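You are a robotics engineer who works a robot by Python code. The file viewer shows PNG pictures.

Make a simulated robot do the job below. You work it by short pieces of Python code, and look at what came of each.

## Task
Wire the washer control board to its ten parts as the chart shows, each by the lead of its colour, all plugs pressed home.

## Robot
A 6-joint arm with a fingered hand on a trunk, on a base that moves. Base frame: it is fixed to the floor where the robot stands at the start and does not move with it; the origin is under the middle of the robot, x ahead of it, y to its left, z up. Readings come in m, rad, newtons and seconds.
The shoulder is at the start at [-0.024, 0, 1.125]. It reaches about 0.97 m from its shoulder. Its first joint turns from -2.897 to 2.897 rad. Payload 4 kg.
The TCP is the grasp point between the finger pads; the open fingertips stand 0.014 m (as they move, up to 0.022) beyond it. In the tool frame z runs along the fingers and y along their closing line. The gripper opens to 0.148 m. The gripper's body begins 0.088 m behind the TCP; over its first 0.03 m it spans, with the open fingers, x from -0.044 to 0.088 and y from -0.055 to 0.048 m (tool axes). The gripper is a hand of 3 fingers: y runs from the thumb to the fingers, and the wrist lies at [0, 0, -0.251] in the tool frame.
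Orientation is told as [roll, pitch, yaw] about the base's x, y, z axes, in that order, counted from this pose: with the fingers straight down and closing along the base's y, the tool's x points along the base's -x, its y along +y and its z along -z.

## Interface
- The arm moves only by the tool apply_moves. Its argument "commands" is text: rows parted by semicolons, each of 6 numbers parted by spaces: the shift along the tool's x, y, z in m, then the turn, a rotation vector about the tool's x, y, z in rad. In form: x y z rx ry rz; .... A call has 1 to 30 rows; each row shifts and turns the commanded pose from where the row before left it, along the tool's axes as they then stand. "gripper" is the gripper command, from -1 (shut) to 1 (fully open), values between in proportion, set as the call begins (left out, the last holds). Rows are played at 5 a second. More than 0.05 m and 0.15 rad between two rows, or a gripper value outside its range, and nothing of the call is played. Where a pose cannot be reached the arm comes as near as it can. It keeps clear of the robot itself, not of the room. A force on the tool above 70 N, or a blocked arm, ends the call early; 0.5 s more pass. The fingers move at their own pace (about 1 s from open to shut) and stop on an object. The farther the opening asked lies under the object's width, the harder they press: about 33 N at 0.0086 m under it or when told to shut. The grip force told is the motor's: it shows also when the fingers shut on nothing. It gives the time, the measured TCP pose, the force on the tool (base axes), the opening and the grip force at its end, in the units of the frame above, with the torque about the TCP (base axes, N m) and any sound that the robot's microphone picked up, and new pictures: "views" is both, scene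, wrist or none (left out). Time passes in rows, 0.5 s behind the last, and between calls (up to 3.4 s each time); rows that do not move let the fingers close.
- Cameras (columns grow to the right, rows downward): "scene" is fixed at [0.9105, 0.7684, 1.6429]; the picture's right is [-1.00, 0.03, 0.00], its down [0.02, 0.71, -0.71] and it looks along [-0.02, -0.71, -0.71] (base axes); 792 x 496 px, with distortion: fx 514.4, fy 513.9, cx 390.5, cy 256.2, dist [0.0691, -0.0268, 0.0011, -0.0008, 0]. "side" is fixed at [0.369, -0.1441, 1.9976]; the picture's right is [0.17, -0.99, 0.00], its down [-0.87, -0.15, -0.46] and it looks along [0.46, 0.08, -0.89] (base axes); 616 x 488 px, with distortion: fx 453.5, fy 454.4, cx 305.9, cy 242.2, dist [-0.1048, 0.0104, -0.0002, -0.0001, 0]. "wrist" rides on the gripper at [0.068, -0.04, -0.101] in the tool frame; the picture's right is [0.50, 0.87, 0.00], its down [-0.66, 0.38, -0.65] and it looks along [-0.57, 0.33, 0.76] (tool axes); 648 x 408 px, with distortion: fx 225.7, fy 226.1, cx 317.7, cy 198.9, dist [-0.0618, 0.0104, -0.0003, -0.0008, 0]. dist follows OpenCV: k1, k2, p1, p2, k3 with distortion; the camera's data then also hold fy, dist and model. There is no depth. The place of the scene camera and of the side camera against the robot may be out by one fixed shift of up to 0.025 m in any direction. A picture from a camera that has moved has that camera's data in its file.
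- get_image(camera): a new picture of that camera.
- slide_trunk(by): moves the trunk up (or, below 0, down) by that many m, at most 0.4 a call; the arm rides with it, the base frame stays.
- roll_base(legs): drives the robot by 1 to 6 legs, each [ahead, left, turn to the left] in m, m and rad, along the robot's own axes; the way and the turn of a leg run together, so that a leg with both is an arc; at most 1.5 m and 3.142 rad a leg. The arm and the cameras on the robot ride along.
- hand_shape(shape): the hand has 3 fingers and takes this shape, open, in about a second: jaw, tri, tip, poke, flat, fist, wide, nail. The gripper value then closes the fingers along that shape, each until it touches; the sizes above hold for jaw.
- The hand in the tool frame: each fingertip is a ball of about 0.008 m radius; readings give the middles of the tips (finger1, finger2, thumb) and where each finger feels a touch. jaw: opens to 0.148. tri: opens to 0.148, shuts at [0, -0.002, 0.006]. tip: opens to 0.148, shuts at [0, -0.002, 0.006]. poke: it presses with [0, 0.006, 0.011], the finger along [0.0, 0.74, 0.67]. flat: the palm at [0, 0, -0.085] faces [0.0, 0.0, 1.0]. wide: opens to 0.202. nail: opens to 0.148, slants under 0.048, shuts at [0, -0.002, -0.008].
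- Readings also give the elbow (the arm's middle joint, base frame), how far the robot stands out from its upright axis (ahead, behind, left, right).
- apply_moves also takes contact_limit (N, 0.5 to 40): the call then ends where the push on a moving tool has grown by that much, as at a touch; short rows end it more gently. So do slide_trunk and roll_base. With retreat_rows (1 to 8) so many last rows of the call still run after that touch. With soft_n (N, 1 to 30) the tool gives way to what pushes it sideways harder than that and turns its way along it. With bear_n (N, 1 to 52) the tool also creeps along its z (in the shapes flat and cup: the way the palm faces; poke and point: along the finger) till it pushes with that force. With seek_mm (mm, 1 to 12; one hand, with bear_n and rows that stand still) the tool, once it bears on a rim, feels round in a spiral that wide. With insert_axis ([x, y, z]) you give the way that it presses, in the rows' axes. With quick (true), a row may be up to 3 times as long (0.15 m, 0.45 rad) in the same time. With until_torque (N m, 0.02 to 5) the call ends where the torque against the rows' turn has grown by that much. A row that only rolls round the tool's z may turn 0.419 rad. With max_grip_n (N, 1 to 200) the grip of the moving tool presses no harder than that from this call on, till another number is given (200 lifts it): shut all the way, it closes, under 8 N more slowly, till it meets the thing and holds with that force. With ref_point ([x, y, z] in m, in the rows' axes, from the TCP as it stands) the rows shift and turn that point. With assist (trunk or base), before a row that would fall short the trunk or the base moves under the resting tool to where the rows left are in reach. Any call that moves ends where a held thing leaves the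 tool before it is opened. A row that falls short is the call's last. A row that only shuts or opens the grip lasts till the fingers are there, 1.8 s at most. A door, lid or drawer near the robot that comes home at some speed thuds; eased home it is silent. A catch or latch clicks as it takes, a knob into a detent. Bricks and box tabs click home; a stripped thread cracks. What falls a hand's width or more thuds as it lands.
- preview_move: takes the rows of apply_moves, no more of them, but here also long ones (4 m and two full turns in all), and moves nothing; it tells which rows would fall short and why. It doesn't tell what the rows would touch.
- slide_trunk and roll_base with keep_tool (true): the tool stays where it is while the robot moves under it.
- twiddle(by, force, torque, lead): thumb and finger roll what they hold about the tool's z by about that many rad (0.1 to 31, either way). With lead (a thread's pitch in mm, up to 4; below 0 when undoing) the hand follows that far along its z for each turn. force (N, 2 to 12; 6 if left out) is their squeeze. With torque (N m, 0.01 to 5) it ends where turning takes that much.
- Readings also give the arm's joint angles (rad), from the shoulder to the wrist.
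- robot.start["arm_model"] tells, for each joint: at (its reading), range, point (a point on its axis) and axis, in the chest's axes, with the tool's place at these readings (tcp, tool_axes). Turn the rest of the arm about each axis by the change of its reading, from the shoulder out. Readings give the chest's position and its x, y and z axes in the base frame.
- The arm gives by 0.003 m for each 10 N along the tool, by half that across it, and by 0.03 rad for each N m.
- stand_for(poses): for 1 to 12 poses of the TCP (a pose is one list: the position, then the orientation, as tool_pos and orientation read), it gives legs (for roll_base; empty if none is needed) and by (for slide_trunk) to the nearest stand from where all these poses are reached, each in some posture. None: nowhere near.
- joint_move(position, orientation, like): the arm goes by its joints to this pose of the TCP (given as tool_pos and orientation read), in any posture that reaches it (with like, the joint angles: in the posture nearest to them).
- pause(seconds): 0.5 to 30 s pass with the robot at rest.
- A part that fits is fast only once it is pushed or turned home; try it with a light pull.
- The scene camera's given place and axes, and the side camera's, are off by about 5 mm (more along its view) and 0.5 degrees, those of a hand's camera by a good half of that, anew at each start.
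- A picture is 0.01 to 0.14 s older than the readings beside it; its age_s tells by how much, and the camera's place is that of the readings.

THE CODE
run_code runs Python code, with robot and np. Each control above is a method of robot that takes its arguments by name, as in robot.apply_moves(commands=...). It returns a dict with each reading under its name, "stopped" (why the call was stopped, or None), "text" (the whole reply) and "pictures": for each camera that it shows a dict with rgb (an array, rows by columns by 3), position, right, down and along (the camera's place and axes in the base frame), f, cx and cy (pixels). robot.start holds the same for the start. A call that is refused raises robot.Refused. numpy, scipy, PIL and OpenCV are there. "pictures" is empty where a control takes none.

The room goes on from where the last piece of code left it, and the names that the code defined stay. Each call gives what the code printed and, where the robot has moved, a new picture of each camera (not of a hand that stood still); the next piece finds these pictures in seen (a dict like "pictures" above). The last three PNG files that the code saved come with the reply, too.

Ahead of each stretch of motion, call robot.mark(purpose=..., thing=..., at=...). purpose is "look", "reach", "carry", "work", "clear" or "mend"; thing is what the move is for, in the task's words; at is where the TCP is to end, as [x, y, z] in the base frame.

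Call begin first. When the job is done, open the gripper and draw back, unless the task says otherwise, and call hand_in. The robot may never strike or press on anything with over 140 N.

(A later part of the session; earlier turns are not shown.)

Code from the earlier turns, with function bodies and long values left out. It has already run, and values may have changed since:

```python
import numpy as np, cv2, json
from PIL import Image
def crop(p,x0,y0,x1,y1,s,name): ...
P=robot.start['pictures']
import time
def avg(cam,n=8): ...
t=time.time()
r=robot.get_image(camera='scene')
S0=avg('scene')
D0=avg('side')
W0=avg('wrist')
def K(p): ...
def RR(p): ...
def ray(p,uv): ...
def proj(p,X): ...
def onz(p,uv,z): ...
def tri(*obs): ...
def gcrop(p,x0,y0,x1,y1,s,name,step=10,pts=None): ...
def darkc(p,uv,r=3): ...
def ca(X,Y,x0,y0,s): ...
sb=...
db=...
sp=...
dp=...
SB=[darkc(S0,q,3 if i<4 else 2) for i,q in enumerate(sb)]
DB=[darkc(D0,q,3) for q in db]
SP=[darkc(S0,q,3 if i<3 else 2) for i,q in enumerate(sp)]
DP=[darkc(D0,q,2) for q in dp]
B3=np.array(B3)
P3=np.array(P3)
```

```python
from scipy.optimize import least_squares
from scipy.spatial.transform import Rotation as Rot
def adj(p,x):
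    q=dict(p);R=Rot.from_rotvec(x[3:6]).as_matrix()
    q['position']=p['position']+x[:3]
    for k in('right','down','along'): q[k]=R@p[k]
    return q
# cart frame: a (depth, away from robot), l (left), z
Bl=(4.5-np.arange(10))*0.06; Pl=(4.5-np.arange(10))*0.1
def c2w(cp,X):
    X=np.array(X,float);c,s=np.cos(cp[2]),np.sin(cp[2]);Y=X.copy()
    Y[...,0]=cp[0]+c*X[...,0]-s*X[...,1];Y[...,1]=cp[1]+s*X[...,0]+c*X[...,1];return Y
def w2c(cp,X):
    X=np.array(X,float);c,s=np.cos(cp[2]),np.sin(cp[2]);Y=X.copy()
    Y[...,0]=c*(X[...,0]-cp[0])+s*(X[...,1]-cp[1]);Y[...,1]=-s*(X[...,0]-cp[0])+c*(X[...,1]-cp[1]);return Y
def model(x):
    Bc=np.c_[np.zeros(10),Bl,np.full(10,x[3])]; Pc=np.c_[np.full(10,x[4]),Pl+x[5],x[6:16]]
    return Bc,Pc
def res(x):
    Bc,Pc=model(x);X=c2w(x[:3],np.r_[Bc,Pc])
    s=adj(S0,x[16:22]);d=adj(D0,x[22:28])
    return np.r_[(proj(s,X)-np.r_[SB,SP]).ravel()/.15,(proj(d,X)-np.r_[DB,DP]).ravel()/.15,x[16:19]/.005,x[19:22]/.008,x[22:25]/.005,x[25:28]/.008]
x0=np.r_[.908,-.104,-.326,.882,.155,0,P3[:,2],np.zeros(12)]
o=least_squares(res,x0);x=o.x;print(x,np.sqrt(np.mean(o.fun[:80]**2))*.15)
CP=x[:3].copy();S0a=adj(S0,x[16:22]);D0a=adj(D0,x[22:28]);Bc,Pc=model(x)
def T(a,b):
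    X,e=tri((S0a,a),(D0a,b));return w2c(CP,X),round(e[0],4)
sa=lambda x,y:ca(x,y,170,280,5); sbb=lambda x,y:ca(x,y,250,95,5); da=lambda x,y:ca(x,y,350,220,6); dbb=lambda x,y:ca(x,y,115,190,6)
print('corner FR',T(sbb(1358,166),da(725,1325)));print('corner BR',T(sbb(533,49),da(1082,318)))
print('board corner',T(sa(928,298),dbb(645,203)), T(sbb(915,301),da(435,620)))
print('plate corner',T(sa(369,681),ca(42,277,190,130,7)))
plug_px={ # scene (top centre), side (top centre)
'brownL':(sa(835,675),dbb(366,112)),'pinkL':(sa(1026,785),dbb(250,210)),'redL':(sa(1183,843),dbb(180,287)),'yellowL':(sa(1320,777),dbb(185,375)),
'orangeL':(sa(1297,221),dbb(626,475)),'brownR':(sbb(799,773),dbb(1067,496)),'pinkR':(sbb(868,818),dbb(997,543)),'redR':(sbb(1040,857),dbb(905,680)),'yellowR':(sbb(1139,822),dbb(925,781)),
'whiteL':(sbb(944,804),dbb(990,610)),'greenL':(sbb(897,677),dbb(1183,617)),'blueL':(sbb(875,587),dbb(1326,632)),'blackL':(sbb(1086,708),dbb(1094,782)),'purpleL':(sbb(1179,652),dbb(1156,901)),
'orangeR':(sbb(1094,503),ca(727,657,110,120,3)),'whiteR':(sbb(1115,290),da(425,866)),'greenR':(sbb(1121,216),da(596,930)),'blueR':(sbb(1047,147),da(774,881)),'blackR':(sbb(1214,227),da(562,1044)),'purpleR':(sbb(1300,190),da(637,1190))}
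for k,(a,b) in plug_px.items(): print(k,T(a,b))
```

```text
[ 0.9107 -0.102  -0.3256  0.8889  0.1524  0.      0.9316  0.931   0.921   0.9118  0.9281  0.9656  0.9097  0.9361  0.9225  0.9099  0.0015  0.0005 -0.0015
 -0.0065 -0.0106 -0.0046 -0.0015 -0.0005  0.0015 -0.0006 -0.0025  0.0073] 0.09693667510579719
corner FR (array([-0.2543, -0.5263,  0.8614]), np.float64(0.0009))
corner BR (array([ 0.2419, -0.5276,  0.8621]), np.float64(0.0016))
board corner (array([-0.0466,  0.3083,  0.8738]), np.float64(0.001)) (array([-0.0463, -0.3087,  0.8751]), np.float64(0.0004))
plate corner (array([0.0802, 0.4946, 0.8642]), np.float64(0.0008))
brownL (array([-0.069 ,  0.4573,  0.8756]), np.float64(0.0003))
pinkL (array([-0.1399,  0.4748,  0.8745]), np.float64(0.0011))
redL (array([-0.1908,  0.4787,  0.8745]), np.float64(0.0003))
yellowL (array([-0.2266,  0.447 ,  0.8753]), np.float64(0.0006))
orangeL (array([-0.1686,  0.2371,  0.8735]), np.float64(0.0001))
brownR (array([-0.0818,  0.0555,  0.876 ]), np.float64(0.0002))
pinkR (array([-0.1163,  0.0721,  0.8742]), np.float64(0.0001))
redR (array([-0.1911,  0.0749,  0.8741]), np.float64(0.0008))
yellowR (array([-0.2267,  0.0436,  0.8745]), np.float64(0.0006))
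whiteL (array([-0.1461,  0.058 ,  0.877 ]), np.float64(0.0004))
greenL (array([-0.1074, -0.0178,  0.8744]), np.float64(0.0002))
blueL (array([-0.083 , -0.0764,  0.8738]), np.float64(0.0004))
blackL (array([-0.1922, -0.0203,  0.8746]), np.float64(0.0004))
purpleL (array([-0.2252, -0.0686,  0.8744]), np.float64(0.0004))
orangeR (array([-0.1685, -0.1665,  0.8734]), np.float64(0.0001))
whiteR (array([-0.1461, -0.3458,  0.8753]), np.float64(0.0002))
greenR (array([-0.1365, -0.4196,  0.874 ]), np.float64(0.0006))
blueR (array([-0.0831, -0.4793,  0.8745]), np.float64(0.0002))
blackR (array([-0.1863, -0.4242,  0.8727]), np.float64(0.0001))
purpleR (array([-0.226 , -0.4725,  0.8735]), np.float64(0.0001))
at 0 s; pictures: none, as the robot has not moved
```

```python
print('toes',onz(S0a,(622,408),0.02),onz(S0a,(645,467),0.02))
for nm,a,b in [('chart TL',(38,212),(191,29)),('chart TR',(229,56),(342,82)),('chart BR',(263,198),(334.5,164)),('post R foot',(261,250),(322.5,180)),('post L foot',(168,382),(228.5,139))]:
    print(nm,T(a,b))
print('robot in cart',w2c(CP,[0,0,0]))
gcrop(S0,610,0,792,150,6,'a.png')
gcrop(S0,600,180,792,496,3,'b.png',step=20)
gcrop(D0,270,430,360,488,8,'c.png')
AM=robot.start['arm_model']
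AX=np.array(AM['axis']);PT=np.array(AM['point']);Q0=np.array(AM['at']);RNG=np.array(AM['range'])
TA=np.array(AM['tool_axes']).T;TC=np.array(AM['tcp'])
def fk(q,pts=False):
    R=np.eye(3);t=np.zeros(3);out=[]
    for i in range(7):
        out.append(R@PT[i]+t)
        if i==2: continue
        Ri=Rot.from_rotvec(AX[i]/np.linalg.norm(AX[i])*(q[i]-Q0[i])).as_matrix()
        t=R@(PT[i]-Ri@PT[i])+t;R=R@Ri
    if pts: return np.array(out+[R@TC+t])
    return R@TC+t,R@TA
print(fk(np.zeros(7)));print(fk(np.zeros(7),True))
st=robot.start;Cx=np.array(st['chest axes']).T;p,R=fk(st['joint angles']);print(Cx@p+st['chest position'],Cx@R)
print([m for m in dir(robot) if not m.startswith('_')])
```

```text
toes [ 0.1125 -0.1002  0.02  ] [0.1148 0.0979 0.02  ]
chart TL (array([0.224 , 0.5091, 1.2715]), np.float64(0.0009))
chart TR (array([0.2259, 0.0905, 1.2734]), np.float64(0.0021))
chart BR (array([0.2255, 0.0905, 0.9751]), np.float64(0.0005))
post R foot (array([0.235 , 0.1296, 0.859 ]), np.float64(0.0011))
post L foot (array([0.2335, 0.4721, 0.8617]), np.float64(0.0008))
robot in cart [-0.8955 -0.1947  0.    ]
(array([ 0.03  , -0.0001,  0.9706]), array([[-0.0002, -1.    ,  0.    ],
       [ 1.    , -0.0001, -0.    ],
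       [ 0.    ,  0.    ,  1.    ]]))
[[ 0.03    0.     -0.1675]
 [ 0.03    0.      0.    ]
 [ 0.03    0.0001  0.1123]
 [ 0.0681 -0.      0.3744]
 [ 0.0301 -0.      0.4849]
 [ 0.0301  0.      0.7198]
 [ 0.03   -0.      0.7899]
 [ 0.03   -0.0001  0.9706]]
[ 0.3086 -0.1583  1.0986] [[-1.     -0.0001  0.0028]
 [-0.      1.     -0.0014]
 [-0.0028 -0.0014 -0.9999]]
['Refused', 'start']
at 0 s; pictures: a.png, b.png, c.png
```

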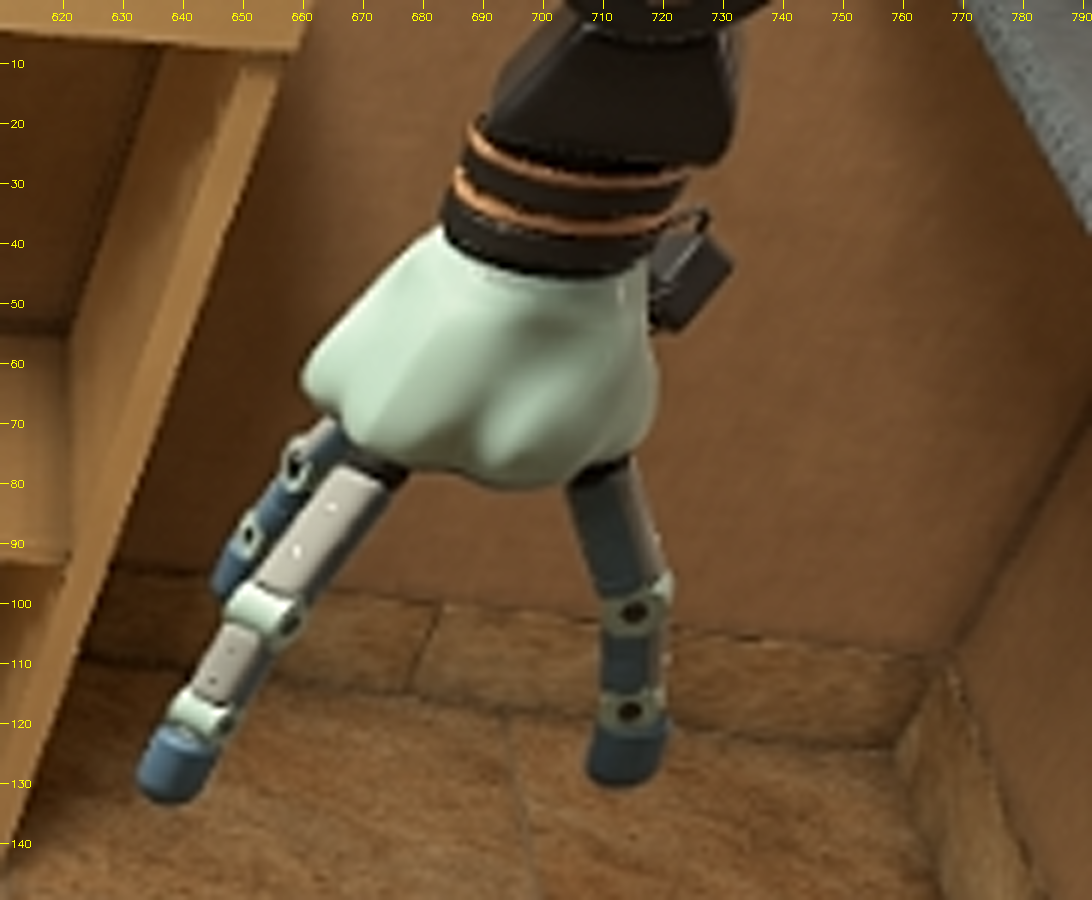

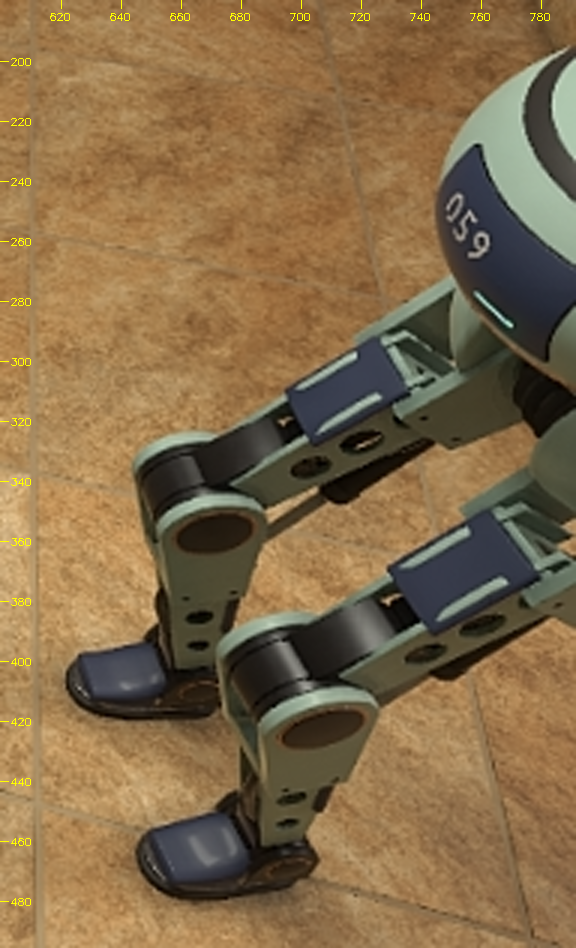

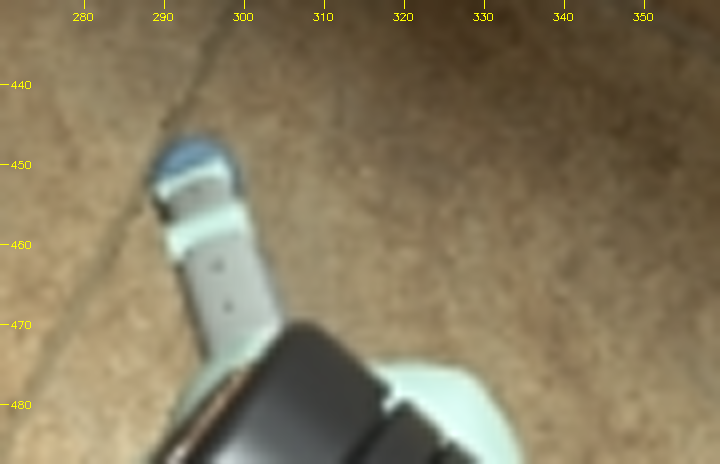

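```python
def Rof(ori): return Rot.from_euler('xyz',ori).as_matrix()@np.diag([-1.,1,-1])
def oriof(R): return Rot.from_matrix(R@np.diag([-1.,1,-1])).as_euler('xyz')
R0=Rof(st['orientation']);tips=np.array(st['fingertips'])@R0.T+st['tool_pos']
print(tips,proj(S0a,tips),proj(D0a,tips))
def ony(p,uv,y):
    o,d=ray(p,uv); return o+d*(y-o[1])/d[1]
print('knee',ony(S0a,(672,400),.1),ony(S0a,(644,335),-.1),'chest',ony(S0a,(745,250),0.0))
X=c2w(CP,np.r_[Bc,Pc])
pl=np.array([c2w(CP,T(a,b)[0]) for a,b in plug_px.values()])
gcrop(W0,0,60,420,360,3,'c.png',step=20,pts=proj(W0,np.r_[X,pl]))
gcrop(S0,610,0,792,150,6,'a.png',pts=proj(S0a,tips))
def Rc(cp=None):
    cp=CP if cp is None else cp
    return Rot.from_euler('z',cp[2]).as_matrix()
def Rtool(tilt,roll):
    # tilt>0: fingers point to the cart's left; pair of fingers along a
    z=np.array([0,np.sin(tilt),-np.cos(tilt)]);x=np.array([-1.,0,0]);y=np.cross(z,x)
    return np.c_[x,y,z]@Rot.from_euler('z',roll).as_matrix()
for pos,tilt in [([-.19,.075,.87],-1.0),([0,.27,.91],.57),([.152,.45,.95],.57)]:
    R=Rc()@Rtool(tilt,0);r=robot.stand_for(poses=[list(c2w(CP,pos))+list(oriof(R))]);print(r['text'])
```

```text
[[ 0.2376 -0.1159  1.0922]
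 [ 0.3795 -0.1159  1.0922]
 [ 0.3087 -0.2382  1.0924]] [[722.5697 126.1336]
 [648.6699 129.0598]
 [660.0837  97.1819]] [[276.0145 548.2683]
 [291.1262 463.6931]
 [351.6791 517.7172]]
knee [0.1807 0.1    0.4284] [ 0.1739 -0.1     0.4328] chest [0.1468 0.     0.8638]
legs: [[0.3, 0.075, 0.0]]
by: 0.0
legs: [[0.45, 0.0, 0.0]]
by: 0.0
legs: [[0.6, 0.225, 0.0]]
by: 0.0
at 0 s; pictures: scene, wrist, side, c.png, a.png
```

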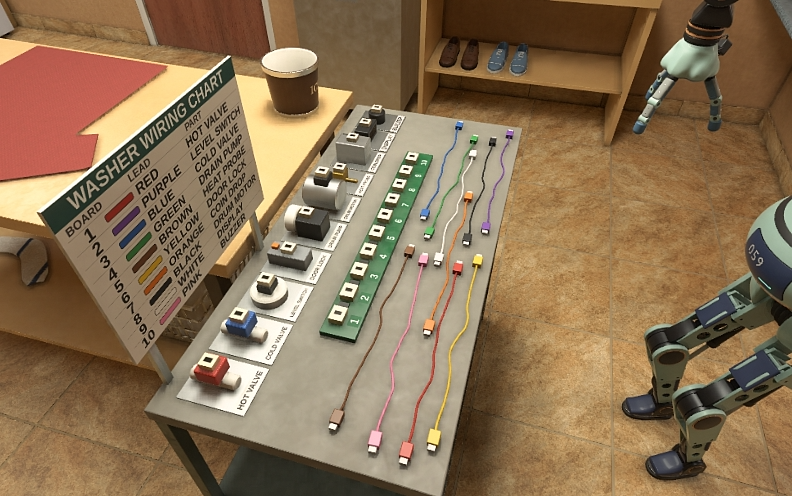

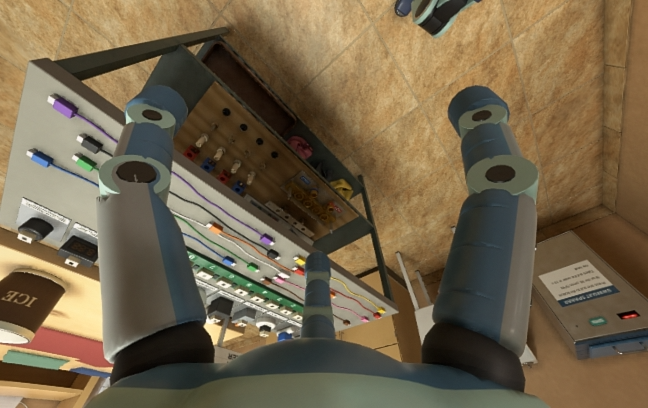

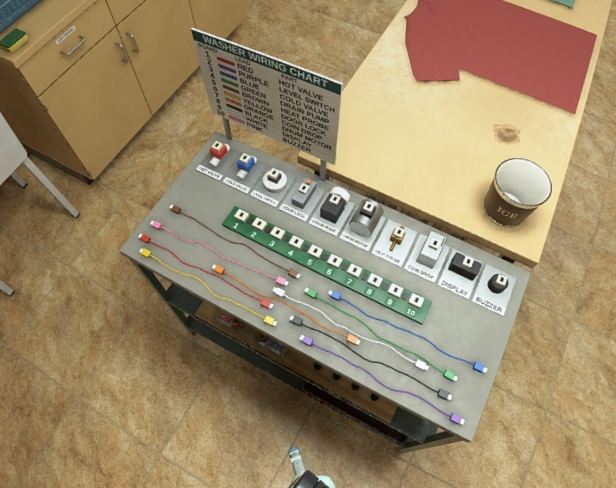

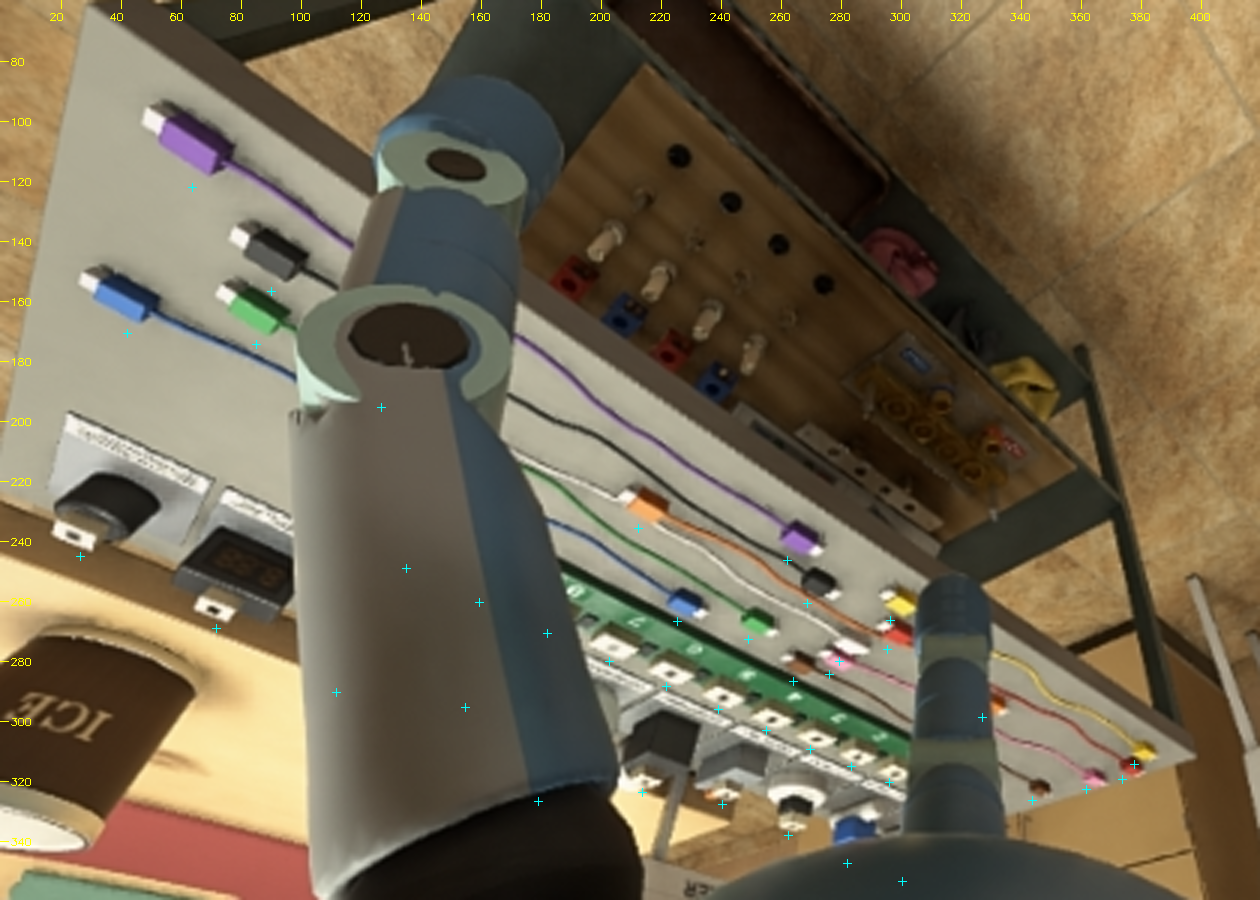

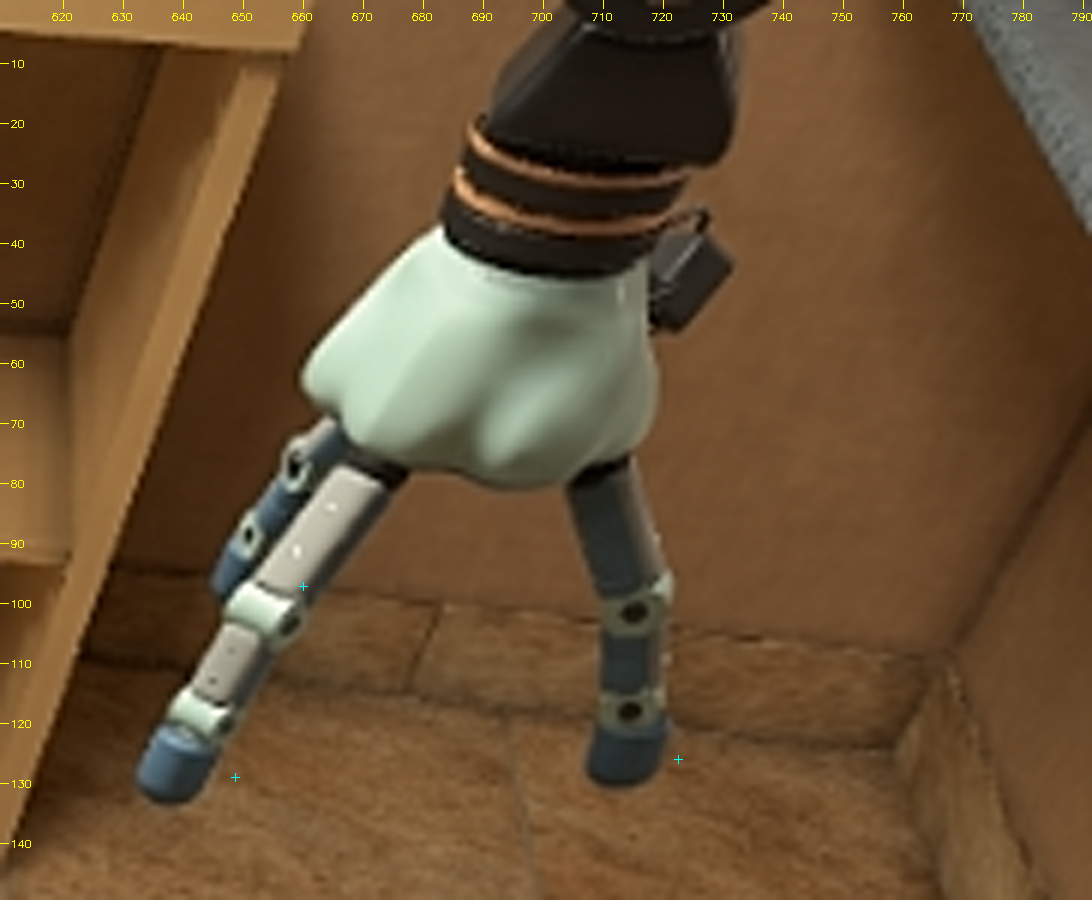

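```python
wc=lambda x,y:ca(x,y,0,60,3)
Wobs={6:wc(615,645),5:wc(672,672),4:wc(724,696),3:wc(772,718),2:wc(817,738),1:wc(857,756),0:wc(895,773),19:wc(75,537),18:wc(215,610),12:wc(795,826)}
Wobs={k:darkc(W0,v,2) for k,v in Wobs.items() if k!=12};print(Wobs)
tip_s=np.array([(714,125.8),(638.2,128.7),(647.5,96.2)]);tip_d=np.array([(293.9,451.)])
def res2(x):
    Bc,Pc=model(x);X=c2w(x[:3],np.r_[Bc,Pc]);sh=np.r_[x[28:31],0,0,0]
    s=adj(S0,x[16:22]+sh);d=adj(D0,x[22:28]+sh);w=adj(W0,x[31:37])
    return np.r_[(proj(s,X)-np.r_[SB,SP]).ravel()/.15,(proj(d,X)-np.r_[DB,DP]).ravel()/.15,(proj(w,X[list(Wobs)])-np.array(list(Wobs.values()))).ravel()/.25,
      (proj(s,tips)-tip_s).ravel()/1.,(proj(d,tips[1])-tip_d).ravel()/1.5,
      x[16:19]/.004,x[19:22]/.006,x[22:25]/.004,x[25:28]/.006,x[28:31]/.02,x[31:34]/.002,x[34:37]/.004]
o=least_squares(res2,np.r_[x,np.zeros(9)]);x2=o.x;print(x2);print(o.fun[80:])
cov=np.linalg.inv(o.jac.T@o.jac);print(np.sqrt(np.diag(cov))[:6])
CP=x2[:3].copy();sh=np.r_[x2[28:31],0,0,0];S0a=adj(S0,x2[16:22]+sh);D0a=adj(D0,x2[22:28]+sh);Bc,Pc=model(x2)
PL={k:T(a,b)[0] for k,(a,b) in plug_px.items()}
for k in PL: print(k,PL[k])
print('corner FR',T(sbb(1358,166),da(725,1325)));print('robot in cart',w2c(CP,[0,0,0]))
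print('knee',ony(S0a,(672,400),.1),ony(S0a,(644,335),-.1),'chest',ony(S0a,(745,250),0.0))
# plug size from the scene picture
zt=np.mean([v[2] for v in PL.values()])
for q in [(1008,752),(1060,758),(1045,815),(993,810)]: print(w2c(CP,onz(S0a,sa(*q),zt)))
for q in [(997,828),(1035,833),(1028,857),(991,853)]: print(w2c(CP,onz(S0a,sa(*q),zt-.003)))
gcrop(S0,360,415,450,475,14,'a.png');gcrop(S0,315,275,375,345,14,'b.png');gcrop(W0,15,80,125,180,9,'c.png')
```

```text
{6: array([206.175 , 271.1871]), 5: array([223.0647, 284.2392]), 4: array([240.6222, 292.2445]), 3: array([256.8568, 299.5221]), 2: array([271.7447, 306.    ]), 1: array([285.3886, 312.0101]), 0: array([297.9512, 317.6813]), 19: array([ 23.9948, 238.2683]), 18: array([ 70.5571, 263.0625])}
[ 0.8884 -0.1048 -0.3291  0.8851  0.1523  0.0002  0.9277  0.9272  0.9174  0.9083  0.9247  0.9623  0.9067  0.9332  0.9202  0.908   0.0028 -0.0006 -0.0024
 -0.0085 -0.0118 -0.0081 -0.0036  0.0006  0.0022 -0.0024 -0.0035  0.004  -0.0216 -0.0001 -0.0046  0.0011 -0.0024  0.0039 -0.0022  0.0048  0.0024]
[-7.3059 13.8279  1.5259 -2.618   1.4231 -2.2558  0.937  -1.9858  0.7025 -1.1822  0.8025 -0.8722  1.0346 -1.307   0.4416 -2.2115  0.5256 -1.5715 -2.2312
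 -1.2161 -0.3845 -0.9648  2.3235 -0.3074 -0.6353 -0.1954  0.6923 -0.155  -0.5923 -1.4183 -1.9747 -1.3517 -0.9078  0.1536  0.5463 -0.4    -0.5883  0.6613
 -1.0777 -0.0068 -0.2297  0.5746 -1.2213  1.9534 -0.5388  1.1883  0.5996]
[0.0013 0.0022 0.0028 0.002  0.0003 0.0002]
brownL [-0.0691  0.4574  0.8713]
pinkL [-0.1399  0.4749  0.8699]
redL [-0.1908  0.4788  0.8699]
yellowL [-0.2266  0.4471  0.8706]
orangeL [-0.1686  0.2371  0.8693]
brownR [-0.0818  0.0555  0.8721]
pinkR [-0.1163  0.0721  0.8702]
redR [-0.1911  0.0749  0.87  ]
yellowR [-0.2267  0.0436  0.8704]
whiteL [-0.1461  0.0581  0.873 ]
greenL [-0.1074 -0.0177  0.8706]
blueL [-0.0829 -0.0764  0.8701]
blackL [-0.1922 -0.0202  0.8706]
purpleL [-0.2252 -0.0686  0.8704]
orangeR [-0.1684 -0.1665  0.8696]
whiteR [-0.1461 -0.3458  0.8719]
greenR [-0.1365 -0.4196  0.8707]
blueR [-0.0831 -0.4794  0.8714]
blackR [-0.1863 -0.4243  0.8693]
purpleR [-0.226  -0.4726  0.8701]
corner FR (array([-0.2542, -0.5264,  0.858 ]), np.float64(0.0009))
robot in cart [-0.8746 -0.1879  0.    ]
knee [0.161  0.1    0.4255] [ 0.1532 -0.1     0.4298] chest [0.125  0.     0.8592]
[-0.1302  0.4663  0.8706]
[-0.1464  0.4637  0.8706]
[-0.1475  0.4825  0.8706]
[-0.1316  0.4854  0.8706]
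[-0.134   0.4891  0.8676]
[-0.1457  0.4874  0.8676]
[-0.146   0.4951  0.8676]
[-0.1347  0.4971  0.8676]
at 0 s; pictures: a.png, b.png, c.png
```

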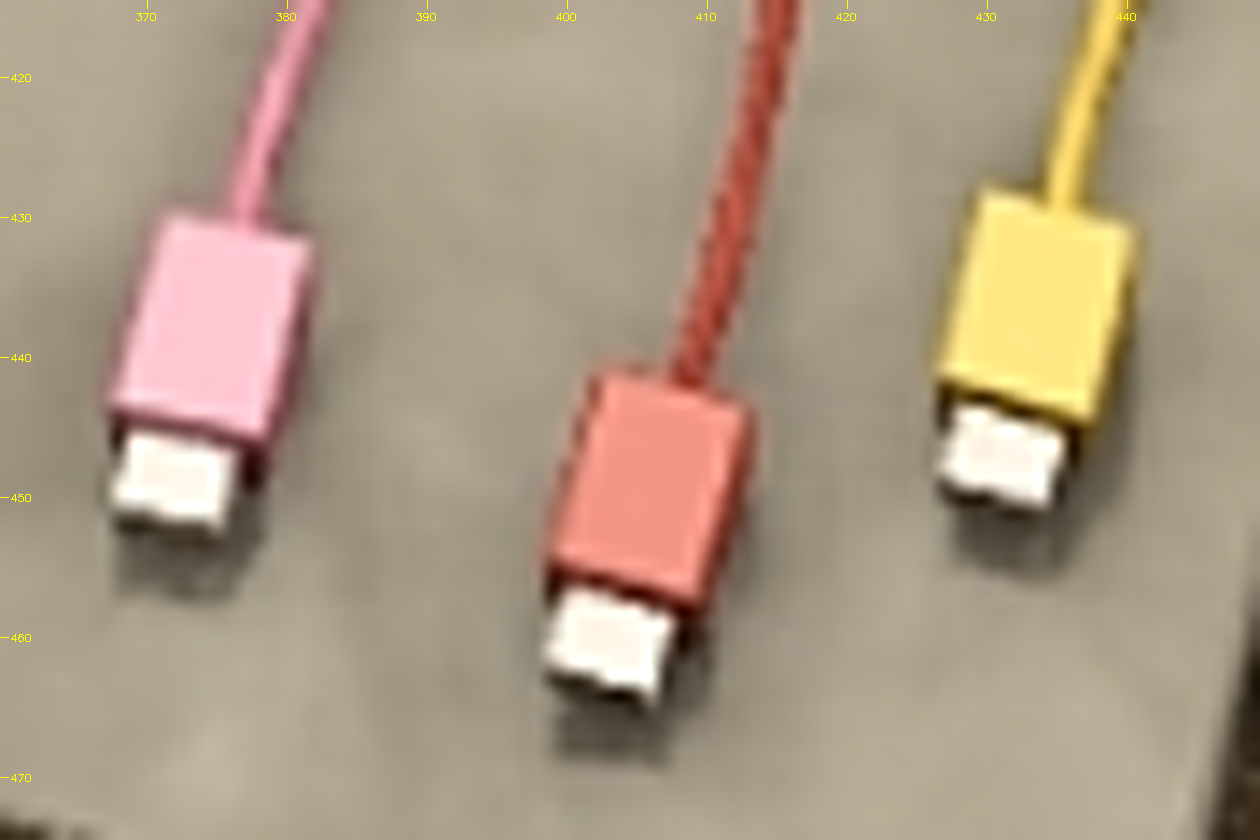

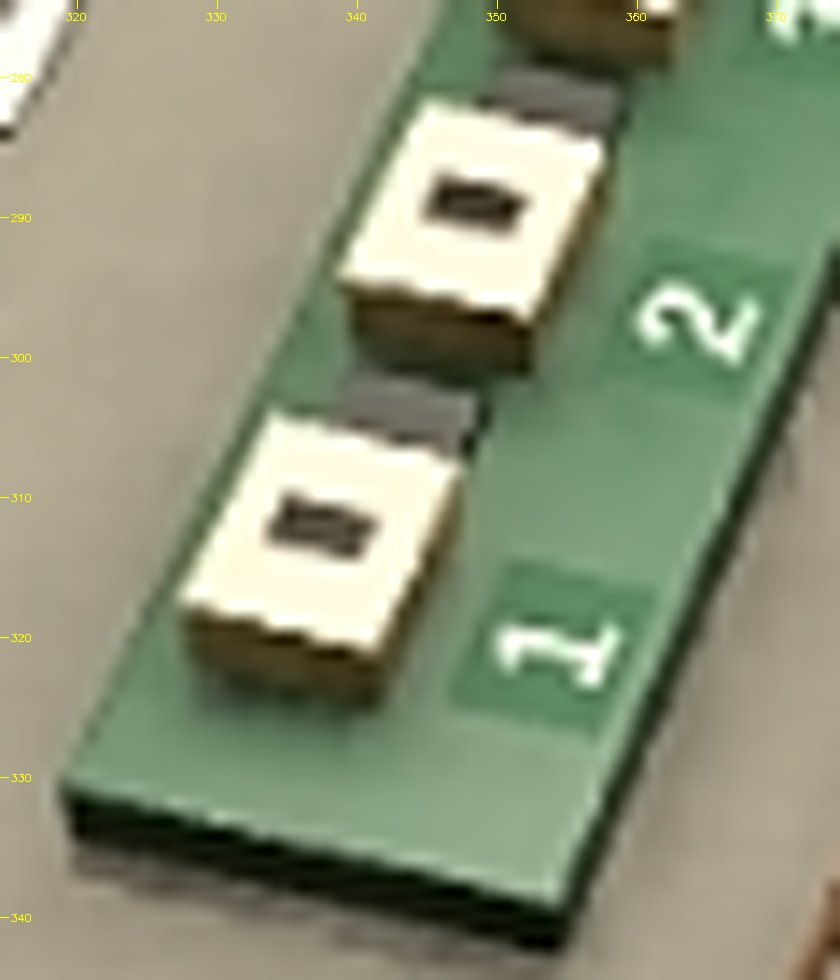

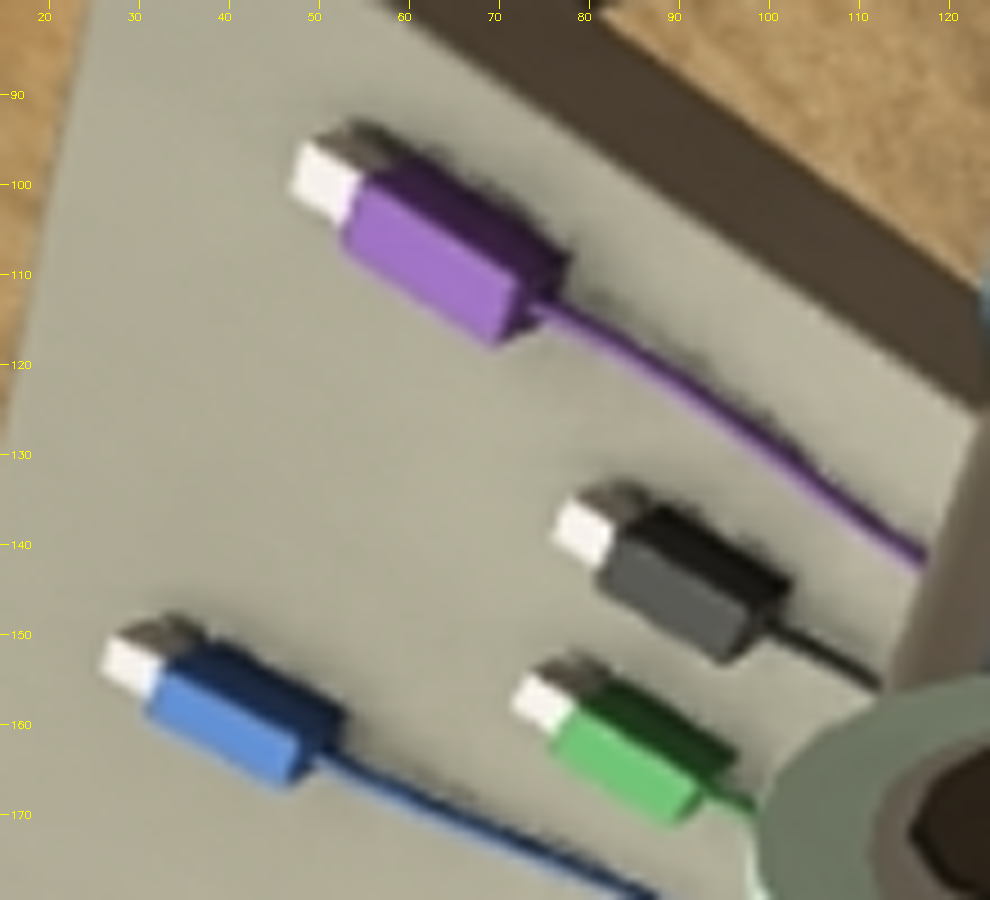

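```python
Wobs.pop(6)
o=least_squares(res2,x2);x2=o.x;print(x2);print(o.fun[80:])
CP=x2[:3].copy();sh=np.r_[x2[28:31],0,0,0];S0a=adj(S0,x2[16:22]+sh);D0a=adj(D0,x2[22:28]+sh);W0a=adj(W0,x2[31:37]);Bc,Pc=model(x2)
PL={k:T(a,b)[0] for k,(a,b) in plug_px.items()}
zt=np.mean([v[2] for v in PL.values()]);print(zt,PL['purpleR'])
w9=lambda x,y:ca(x,y,15,80,9)
top=[w2c(CP,onz(W0a,w9(*q),zt)) for q in [(366,178),(521,275),(494,347),(340,238)]];print(np.array(top),np.mean(top,0))
def ona(p,uv,a):
    o,d=ray(p,uv);o2=w2c(CP,o);d2=w2c(CP,o+d)-o2;return o2+d2*(a-o2[0])/d2[0]
an=(top[0][0]+top[1][0])/2
print([ona(W0a,w9(*q),an) for q in[(415,155),(571,255)]])
print([ona(W0a,w9(*q),an+.002) for q in[(303,141),(362,176),(343,125),(400,158)]])
s14=lambda x,y:ca(x,y,360,415,14)
print(np.array([w2c(CP,onz(S0a,s14(*q),zt)) for q in [(162,212),(313,240),(268,440),(110,407)]]))
print(np.array([w2c(CP,onz(S0a,s14(*q),zt-.003)) for q in [(126,432),(240,452),(222,528),(108,503)]]))
s14b=lambda x,y:ca(x,y,315,275,14)
print(np.array([w2c(CP,onz(S0a,s14b(*q),Bc[0,2])) for q in [(272,410),(462,460),(376,648),(182,597),(287,492),(380,515),(357,560),(265,537)]]))
```

```text
[ 0.8891 -0.1031 -0.3281  0.8855  0.1525  0.      0.9278  0.9272  0.9173  0.908   0.9243  0.9619  0.906   0.9324  0.9187  0.9062  0.0018 -0.0001 -0.0017
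 -0.0056 -0.0086 -0.007  -0.0025  0.0001  0.0016  0.     -0.0004  0.0047 -0.0184 -0.001  -0.0024 -0.0007 -0.0001  0.0001 -0.0003  0.0007  0.0012]
[-0.1334 -0.0586  0.0573 -0.0718 -0.1759 -0.1555 -0.1921  0.3152  0.0968  0.3122  0.493  -0.4166  0.0298 -0.0889 -0.0642  0.0889 -2.195  -0.2627 -0.1491
 -0.2753  2.6188  0.3454 -0.4166  0.4158  0.4483 -0.037  -0.4357 -0.9387 -1.4259 -1.1687 -0.6324  0.0272  0.4116  0.     -0.0713  0.7832 -0.9207 -0.0491
 -0.1204 -0.3364 -0.056   0.0297 -0.0778  0.1707  0.308 ]
0.8714237193443735 [-0.226  -0.4725  0.8706]
[[-0.2347 -0.4836  0.8714]
 [-0.2358 -0.461   0.8714]
 [-0.2175 -0.461   0.8714]
 [-0.2195 -0.4845  0.8714]] [-0.2269 -0.4725  0.8714]
[array([-0.2353, -0.4841,  0.8617]), array([-0.2353, -0.461 ,  0.8607])]
[array([-0.2333, -0.4926,  0.8709]), array([-0.2333, -0.4848,  0.8702]), array([-0.2333, -0.493 ,  0.8631]), array([-0.2333, -0.4855,  0.8622])]
[[-0.13    0.4656  0.8714]
 [-0.1472  0.464   0.8714]
 [-0.1493  0.4872  0.8714]
 [-0.1315  0.4885  0.8714]]
[[-0.1335  0.4894  0.8684]
 [-0.1463  0.488   0.8684]
 [-0.147   0.4966  0.8684]
 [-0.1341  0.4974  0.8684]]
[[ 0.0138  0.2525  0.8855]
 [-0.014   0.2536  0.8855]
 [-0.0141  0.2868  0.8855]
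 [ 0.0136  0.2859  0.8855]
 [ 0.0067  0.2654  0.8855]
 [-0.0067  0.2656  0.8855]
 [-0.0065  0.2737  0.8855]
 [ 0.0067  0.2734  0.8855]]
at 0 s; pictures: none, as the robot has not moved
```

```python
ZT=0.861
Rz=lambda t:Rot.from_euler('z',t).as_matrix()
Rx=lambda t:Rot.from_euler('x',t).as_matrix()
Ry=lambda t:Rot.from_euler('y',t).as_matrix()
def wrap(a): return (a+np.pi)%(2*np.pi)-np.pi
SH=np.array([.03,0,0]);L1=np.hypot(.0381,.3744);L2=np.hypot(.038,.3454);O1=np.arctan2(.0381,.3744);O2=np.arctan2(.038,.3454);LW=.2508
R00=fk(np.zeros(7))[1]
def ik(p,R):
    """chest frame; returns the two wrist solutions"""
    w=p-R[:,2]*LW-SH;d=np.linalg.norm(w)
    if d>L1+L2-1e-4: return [],d
    q1=-np.arctan2(w[1],w[0]);r=np.hypot(w[0],w[1])
    g=np.pi-np.arccos((L1*L1+L2*L2-d*d)/(2*L1*L2));q4=g+O1+O2
    q2=np.arctan2(r,w[2])-np.arccos((L1*L1+d*d-L2*L2)/(2*L1*d))-O1
    M=(Rz(-q1)@Ry(q2+q4)).T@R@R00.T
    a,b,c=Rot.from_matrix(M).as_euler('ZYZ')
    return [np.array([q1,q2,0,q4,wrap(a),b,wrap(c)]),np.array([q1,q2,0,q4,wrap(a+np.pi),-b,wrap(c+np.pi)])],d
print(ik(*fk(np.array(st['joint angles']))))
CH0=np.array([-.056,-.001,1.1292]);CR0=Ry(.1326)
def ikc(pc,Rm,stand):
    # pose in the cart frame, stand=(a,l,heading) in the cart frame
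    Rb=Rz(stand[2]);C=Rb@CR0;o=np.array([stand[0],stand[1],0])+Rb@CH0
    return ik(C.T@(pc-o),C.T@Rm)
def marg(q):
    i=[0,1,3,4,5,6];return np.min(np.minimum(q[i]-RNG[i,0],RNG[i,1]-q[i]))
def Rgrasp(psi,th,cfg):
    # psi: direction of the plug's nose in the cart plane; cfg 0: fingers 1+2 pinch, cfg 1: finger2+thumb pinch
    f=np.array([np.cos(psi),np.sin(psi),0]);u=np.array([0,0,1.])
    z=np.sin(th)*f-np.cos(th)*u;y=-np.cos(th)*f-np.sin(th)*u
    return np.c_[np.cross(y,z),y,z]@RCFG[cfg]
def Rins(side,th,cfg):
    # side +1: hand on the left of the socket
    f=np.array([0,0,-1.]);u=np.array([0,side,0.])
    z=np.sin(th)*f-np.cos(th)*u;y=-np.cos(th)*f-np.sin(th)*u
    return np.c_[np.cross(y,z),y,z]@RCFG[cfg]
RCFG=[np.eye(3),Rz(-2*np.pi/3)]
cam=np.array([.068,-.04,-.101]);th=np.radians(58)
for cfg in(0,1):
    print('cam offset R-grasp',Rgrasp(-np.pi/2,th,cfg)@cam,'L-grasp',Rgrasp(np.pi/2,th,cfg)@cam,'ins left',Rins(1,th,cfg)@cam,'ins right',Rins(-1,th,cfg)@cam)
for nm,a,z,Rm in [('gR',-.08,.87,lambda c:Rgrasp(-np.pi/2,th,c)),('gR',-.226,.87,lambda c:Rgrasp(-np.pi/2,th,c)),('gL',-.08,.87,lambda c:Rgrasp(np.pi/2,th,c)),('gL',-.226,.87,lambda c:Rgrasp(np.pi/2,th,c)),
   ('board right',0,.90,lambda c:Rins(-1,th,c)),('board left',0,.90,lambda c:Rins(1,th,c)),('part right',.152,.94,lambda c:Rins(-1,th,c)),('part left',.152,.94,lambda c:Rins(1,th,c))]:
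  for cfg in (0,1):
    print(nm,a,'cfg',cfg)
    for l in (-.5,-.3,-.15,0,.15,.3,.5):
        s,d=ikc(np.array([a,l,z]),Rm(cfg),(-.48,0,0))
        print('   ',l,round(d,2),(np.round(s[0][[0,1,3,4,5,6]],2),round(marg(s[0]),2)) if s else None)
```

```text
5 ]
gR -0.08 cfg 0
    -0.5 0.53 (array([ 0.58,  0.88,  1.72, -1.82,  0.77, -0.48]), np.float64(0.85))
    -0.3 0.45 (array([ 0.19,  0.77,  2.01, -1.6 ,  0.96, -0.28]), np.float64(0.56))
    -0.15 0.45 (array([-0.14,  0.76,  2.02, -1.3 ,  1.08, -0.26]), np.float64(0.55))
    0 0.49 (array([-0.45,  0.82,  1.86, -1.  ,  1.23, -0.3 ]), np.float64(0.71))
    0.15 0.57 (array([-0.69,  0.96,  1.52, -0.78,  1.45, -0.38]), np.float64(0.55))
    0.3 0.68 (array([-0.86,  1.22,  0.92, -0.67,  1.79, -0.5 ]), np.float64(0.22))
    0.5 0.84 None
gR -0.08 cfg 1
    -0.5 0.53 (array([ 0.58,  0.88,  1.72, -1.82,  0.77, -2.57]), np.float64(0.43))
    -0.3 0.45 (array([ 0.19,  0.77,  2.01, -1.6 ,  0.96, -2.38]), np.float64(0.56))
    -0.15 0.45 (array([-0.14,  0.76,  2.02, -1.3 ,  1.08, -2.35]), np.float64(0.55))
    0 0.49 (array([-0.45,  0.82,  1.86, -1.  ,  1.23, -2.39]), np.float64(0.61))
    0.15 0.57 (array([-0.69,  0.96,  1.52, -0.78,  1.45, -2.47]), np.float64(0.53))
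    0.3 0.68 (array([-0.86,  1.22,  0.92, -0.67,  1.79, -2.59]), np.float64(0.22))
    0.5 0.84 None
gR -0.226 cfg 0
    -0.5 0.42 (array([ 0.77,  0.77,  2.12, -2.29,  0.84, -0.06]), np.float64(0.45))
    -0.3 0.32 (array([ 0.29,  0.7 ,  2.45, -1.94,  1.02,  0.16]), np.float64(0.12))
    -0.15 0.31 (array([-0.21,  0.7 ,  2.46, -1.45,  1.02,  0.18]), np.float64(0.1))
    0 0.37 (array([-0.63,  0.73,  2.27, -0.96,  1.09,  0.02]), np.float64(0.29))
    0.15 0.48 (array([-0.89,  0.84,  1.92, -0.65,  1.31, -0.11]), np.float64(0.64))
    0.3 0.6 (array([-1.05,  1.04,  1.41, -0.5 ,  1.61, -0.21]), np.float64(0.39))
    0.5 0.78 None
gR -0.226 cfg 1
    -0.5 0.42 (array([ 0.77,  0.77,  2.12, -2.29,  0.84, -2.16]), np.float64(0.45))
    -0.3 0.32 (array([ 0.29,  0.7 ,  2.45, -1.94,  1.02, -1.93]), np.float64(0.12))
    -0.15 0.31 (array([-0.21,  0.7 ,  2.46, -1.45,  1.02, -1.91]), np.float64(0.1))
    0 0.37 (array([-0.63,  0.73,  2.27, -0.96,  1.09, -2.07]), np.float64(0.29))
    0.15 0.48 (array([-0.89,  0.84,  1.92, -0.65,  1.31, -2.21]), np.float64(0.64))
    0.3 0.6 (array([-1.05,  1.04,  1.41, -0.5 ,  1.61, -2.31]), np.float64(0.39))
    0.5 0.78 None
gL -0.08 cfg 0
    -0.5 0.84 None
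    -0.3 0.68 (array([0.86, 1.22, 0.93, 0.67, 1.78, 0.5 ]), np.float64(0.22))
    -0.15 0.57 (array([0.69, 0.95, 1.53, 0.78, 1.45, 0.37]), np.float64(0.56))
    0 0.49 (array([0.45, 0.82, 1.86, 1.  , 1.23, 0.3 ]), np.float64(0.7))
    0.15 0.45 (array([0.14, 0.76, 2.02, 1.31, 1.08, 0.26]), np.float64(0.54))
    0.3 0.45 (array([-0.2 ,  0.77,  2.01,  1.61,  0.96,  0.28]), np.float64(0.56))
    0.5 0.53 (array([-0.58,  0.88,  1.72,  1.82,  0.76,  0.48]), np.float64(0.85))
gL -0.08 cfg 1
    -0.5 0.84 None
    -0.3 0.68 (array([ 0.86,  1.22,  0.93,  0.67,  1.78, -1.6 ]), np.float64(0.22))
    -0.15 0.57 (array([ 0.69,  0.95,  1.53,  0.78,  1.45, -1.72]), np.float64(0.56))
    0 0.49 (array([ 0.45,  0.82,  1.86,  1.  ,  1.23, -1.8 ]), np.float64(0.7))
    0.15 0.45 (array([ 0.14,  0.76,  2.02,  1.31,  1.08, -1.84]), np.float64(0.54))
    0.3 0.45 (array([-0.2 ,  0.77,  2.01,  1.61,  0.96, -1.81]), np.float64(0.56))
    0.5 0.53 (array([-0.58,  0.88,  1.72,  1.82,  0.76, -1.62]), np.float64(0.85))
gL -0.226 cfg 0
    -0.5 0.77 None
    -0.3 0.6 (array([1.05, 1.03, 1.42, 0.5 , 1.61, 0.21]), np.float64(0.4))
    -0.15 0.47 (array([0.89, 0.84, 1.93, 0.66, 1.31, 0.11]), np.float64(0.64))
    0 0.37 (array([ 0.62,  0.73,  2.28,  0.97,  1.09, -0.03]), np.float64(0.29))
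    0.15 0.31 (array([ 0.21,  0.7 ,  2.46,  1.46,  1.02, -0.18]), np.float64(0.1))
    0.3 0.32 (array([-0.29,  0.7 ,  2.45,  1.95,  1.02, -0.16]), np.float64(0.12))
    0.5 0.42 (array([-0.78,  0.77,  2.12,  2.3 ,  0.84,  0.06]), np.float64(0.45))
gL -0.226 cfg 1
    -0.5 0.77 None
    -0.3 0.6 (array([ 1.05,  1.03,  1.42,  0.5 ,  1.61, -1.88]), np.float64(0.4))
    -0.15 0.47 (array([ 0.89,  0.84,  1.93,  0.66,  1.31, -1.98]), np.float64(0.64))
    0 0.37 (array([ 0.62,  0.73,  2.28,  0.97,  1.09, -2.12]), np.float64(0.29))
    0.15 0.31 (array([ 0.21,  0.7 ,  2.46,  1.46,  1.02, -2.28]), np.float64(0.1))
    0.3 0.32 (array([-0.29,  0.7 ,  2.45,  1.95,  1.02, -2.26]), np.float64(0.12))
    0.5 0.42 (array([-0.78,  0.77,  2.12,  2.3 ,  0.84, -2.03]), np.float64(0.45))
board right 0 cfg 0
    -0.5 0.81 None
    -0.3 0.67 (array([ 0.71,  1.  ,  1.02,  0.5 ,  1.44, -2.47]), np.float64(0.54))
    -0.15 0.58 (array([ 0.51,  0.76,  1.5 ,  0.6 ,  1.15, -2.45]), np.float64(0.56))
    0 0.52 (array([ 0.26,  0.64,  1.74,  0.73,  0.94, -2.36]), np.float64(0.64))
    0.15 0.51 (array([-0.04,  0.61,  1.8 ,  0.85,  0.78, -2.21]), np.float64(0.76))
    0.3 0.53 (array([-0.32,  0.66,  1.7 ,  0.86,  0.66, -1.95]), np.float64(0.87))
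    0.5 0.63 (array([-0.63,  0.88,  1.26,  0.64,  0.65, -1.42]), np.float64(1.18))
board right 0 cfg 1
    -0.5 0.81 None
    -0.3 0.67 (array([0.71, 1.  , 1.02, 0.5 , 1.44, 1.72]), np.float64(0.57))
    -0.15 0.58 (array([0.51, 0.76, 1.5 , 0.6 , 1.15, 1.74]), np.float64(0.86))
    0 0.52 (array([0.26, 0.64, 1.74, 0.73, 0.94, 1.83]), np.float64(0.83))
    0.15 0.51 (array([-0.04,  0.61,  1.8 ,  0.85,  0.78,  1.98]), np.float64(0.76))
    0.3 0.53 (array([-0.32,  0.66,  1.7 ,  0.86,  0.66,  2.24]), np.float64(0.77))
    0.5 0.63 (array([-0.63,  0.88,  1.26,  0.64,  0.65,  2.76]), np.float64(0.24))
board left 0 cfg 0
    -0.5 0.62 (array([ 0.63,  0.88,  1.27, -0.64,  0.65,  1.43]), np.float64(1.18))
    -0.3 0.53 (array([ 0.32,  0.66,  1.7 , -0.86,  0.66,  1.96]), np.float64(0.87))
    -0.15 0.51 (array([ 0.03,  0.61,  1.8 , -0.85,  0.78,  2.21]), np.float64(0.76))
    0 0.52 (array([-0.26,  0.64,  1.74, -0.73,  0.94,  2.36]), np.float64(0.64))
    0.15 0.58 (array([-0.51,  0.76,  1.49, -0.6 ,  1.15,  2.45]), np.float64(0.55))
    0.3 0.67 (array([-0.71,  1.  ,  1.01, -0.5 ,  1.44,  2.46]), np.float64(0.54))
    0.5 0.81 None
board left 0 cfg 1
    -0.5 0.62 (array([ 0.63,  0.88,  1.27, -0.64,  0.65, -0.66]), np.float64(1.18))
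    -0.3 0.53 (array([ 0.32,  0.66,  1.7 , -0.86,  0.66, -0.14]), np.float64(0.87))
    -0.15 0.51 (array([ 0.03,  0.61,  1.8 , -0.85,  0.78,  0.12]), np.float64(0.76))
    0 0.52 (array([-0.26,  0.64,  1.74, -0.73,  0.94,  0.27]), np.float64(0.83))
    0.15 0.58 (array([-0.51,  0.76,  1.49, -0.6 ,  1.15,  0.35]), np.float64(0.86))
    0.3 0.67 (array([-0.71,  1.  ,  1.01, -0.5 ,  1.44,  0.37]), np.float64(0.56))
    0.5 0.81 None
part right 0.152 cfg 0
    -0.5 0.91 None
    -0.3 0.79 None
    -0.15 0.72 (array([ 0.41,  1.17,  0.49,  0.56,  1.6 , -2.04]), np.float64(0.41))
    0 0.67 (array([ 0.2 ,  0.93,  0.97,  0.6 ,  1.29, -2.  ]), np.float64(0.72))
    0.15 0.66 (array([-0.03,  0.89,  1.06,  0.62,  1.13, -1.84]), np.float64(0.88))
    0.3 0.68 (array([-0.25,  0.96,  0.91,  0.59,  1.07, -1.59]), np.float64(0.88))
    0.5 0.75 None
part right 0.152 cfg 1
    -0.5 0.91 None
    -0.3 0.79 None
    -0.15 0.72 (array([0.41, 1.17, 0.49, 0.56, 1.6 , 2.15]), np.float64(0.41))
    0 0.67 (array([0.2 , 0.93, 0.97, 0.6 , 1.29, 2.19]), np.float64(0.72))
    0.15 0.66 (array([-0.03,  0.89,  1.06,  0.62,  1.13,  2.35]), np.float64(0.65))
    0.3 0.68 (array([-0.25,  0.96,  0.91,  0.59,  1.07,  2.6 ]), np.float64(0.41))
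    0.5 0.75 None
part left 0.152 cfg 0
    -0.5 0.75 None
    -0.3 0.68 (array([ 0.25,  0.96,  0.92, -0.59,  1.07,  1.6 ]), np.float64(0.88))
    -0.15 0.66 (array([ 0.02,  0.89,  1.06, -0.62,  1.13,  1.84]), np.float64(0.88))
    0 0.67 (array([-0.2 ,  0.93,  0.97, -0.6 ,  1.29,  2.  ]), np.float64(0.72))
    0.15 0.72 (array([-0.41,  1.18,  0.48, -0.56,  1.61,  2.04]), np.float64(0.4))
    0.3 0.79 None
    0.5 0.91 None
part left 0.152 cfg 1
    -0.5 0.75 None
    -0.3 0.68 (array([ 0.25,  0.96,  0.92, -0.59,  1.07, -0.5 ]), np.float64(0.88))
    -0.15 0.66 (array([ 0.02,  0.89,  1.06, -0.62,  1.13, -0.25]), np.float64(0.88))
    0 0.67 (array([-0.2 ,  0.93,  0.97, -0.6 ,  1.29, -0.1 ]), np.float64(0.72))
    0.15 0.72 (array([-0.41,  1.18,  0.48, -0.56,  1.61, -0.06]), np.float64(0.4))
    0.3 0.79 None
    0.5 0.91 None
at 0 s; pictures: none, as the robot has not moved
```

```python
print(ik(*fk(np.array(st['joint angles']))),st['joint angles'])
for cfg in(0,1):
    print(cfg,'cam offset R-grasp',Rgrasp(-np.pi/2,th,cfg)@cam,'L-grasp',Rgrasp(np.pi/2,th,cfg)@cam,'\n  ins left',Rins(1,th,cfg)@cam,'ins right',Rins(-1,th,cfg)@cam)
    print(np.array([[.866,.5,0],[-.866,.5,0],[0,-1,0]])@Rgrasp(-np.pi/2,th,cfg).T)
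print(c2w(CP,[-.48,0,0]),CP)
```

```text
([array([ 0.482 , -0.0787,  0.    ,  2.0815,  0.072 ,  1.0192, -2.087 ]), array([ 0.482 , -0.0787,  0.    ,  2.0815, -3.0696, -1.0192,  1.0545])], np.float64(0.4302962505074903)) [0.482, -0.079, 0.0, 2.082, 0.072, 1.019, -2.087]
0 cam offset R-grasp [-0.068   0.0645  0.0874] L-grasp [ 0.068  -0.0645  0.0874] 
  ins left [0.068  0.0874 0.0645] ins right [-0.068  -0.0874  0.0645]
[[-0.866   0.265  -0.424 ]
 [ 0.866   0.265  -0.424 ]
 [ 0.     -0.5299  0.848 ]]
1 cam offset R-grasp [0.0686 0.065  0.0865] L-grasp [-0.0686 -0.065   0.0865] 
  ins left [-0.0686  0.0865  0.065 ] ins right [ 0.0686 -0.0865  0.065 ]
[[-0.     -0.5299  0.848 ]
 [-0.866   0.2649 -0.424 ]
 [ 0.866   0.265  -0.424 ]]
[0.4347 0.0516 0.    ] [ 0.8891 -0.1031 -0.3281]
at 0 s; pictures: none, as the robot has not moved
```

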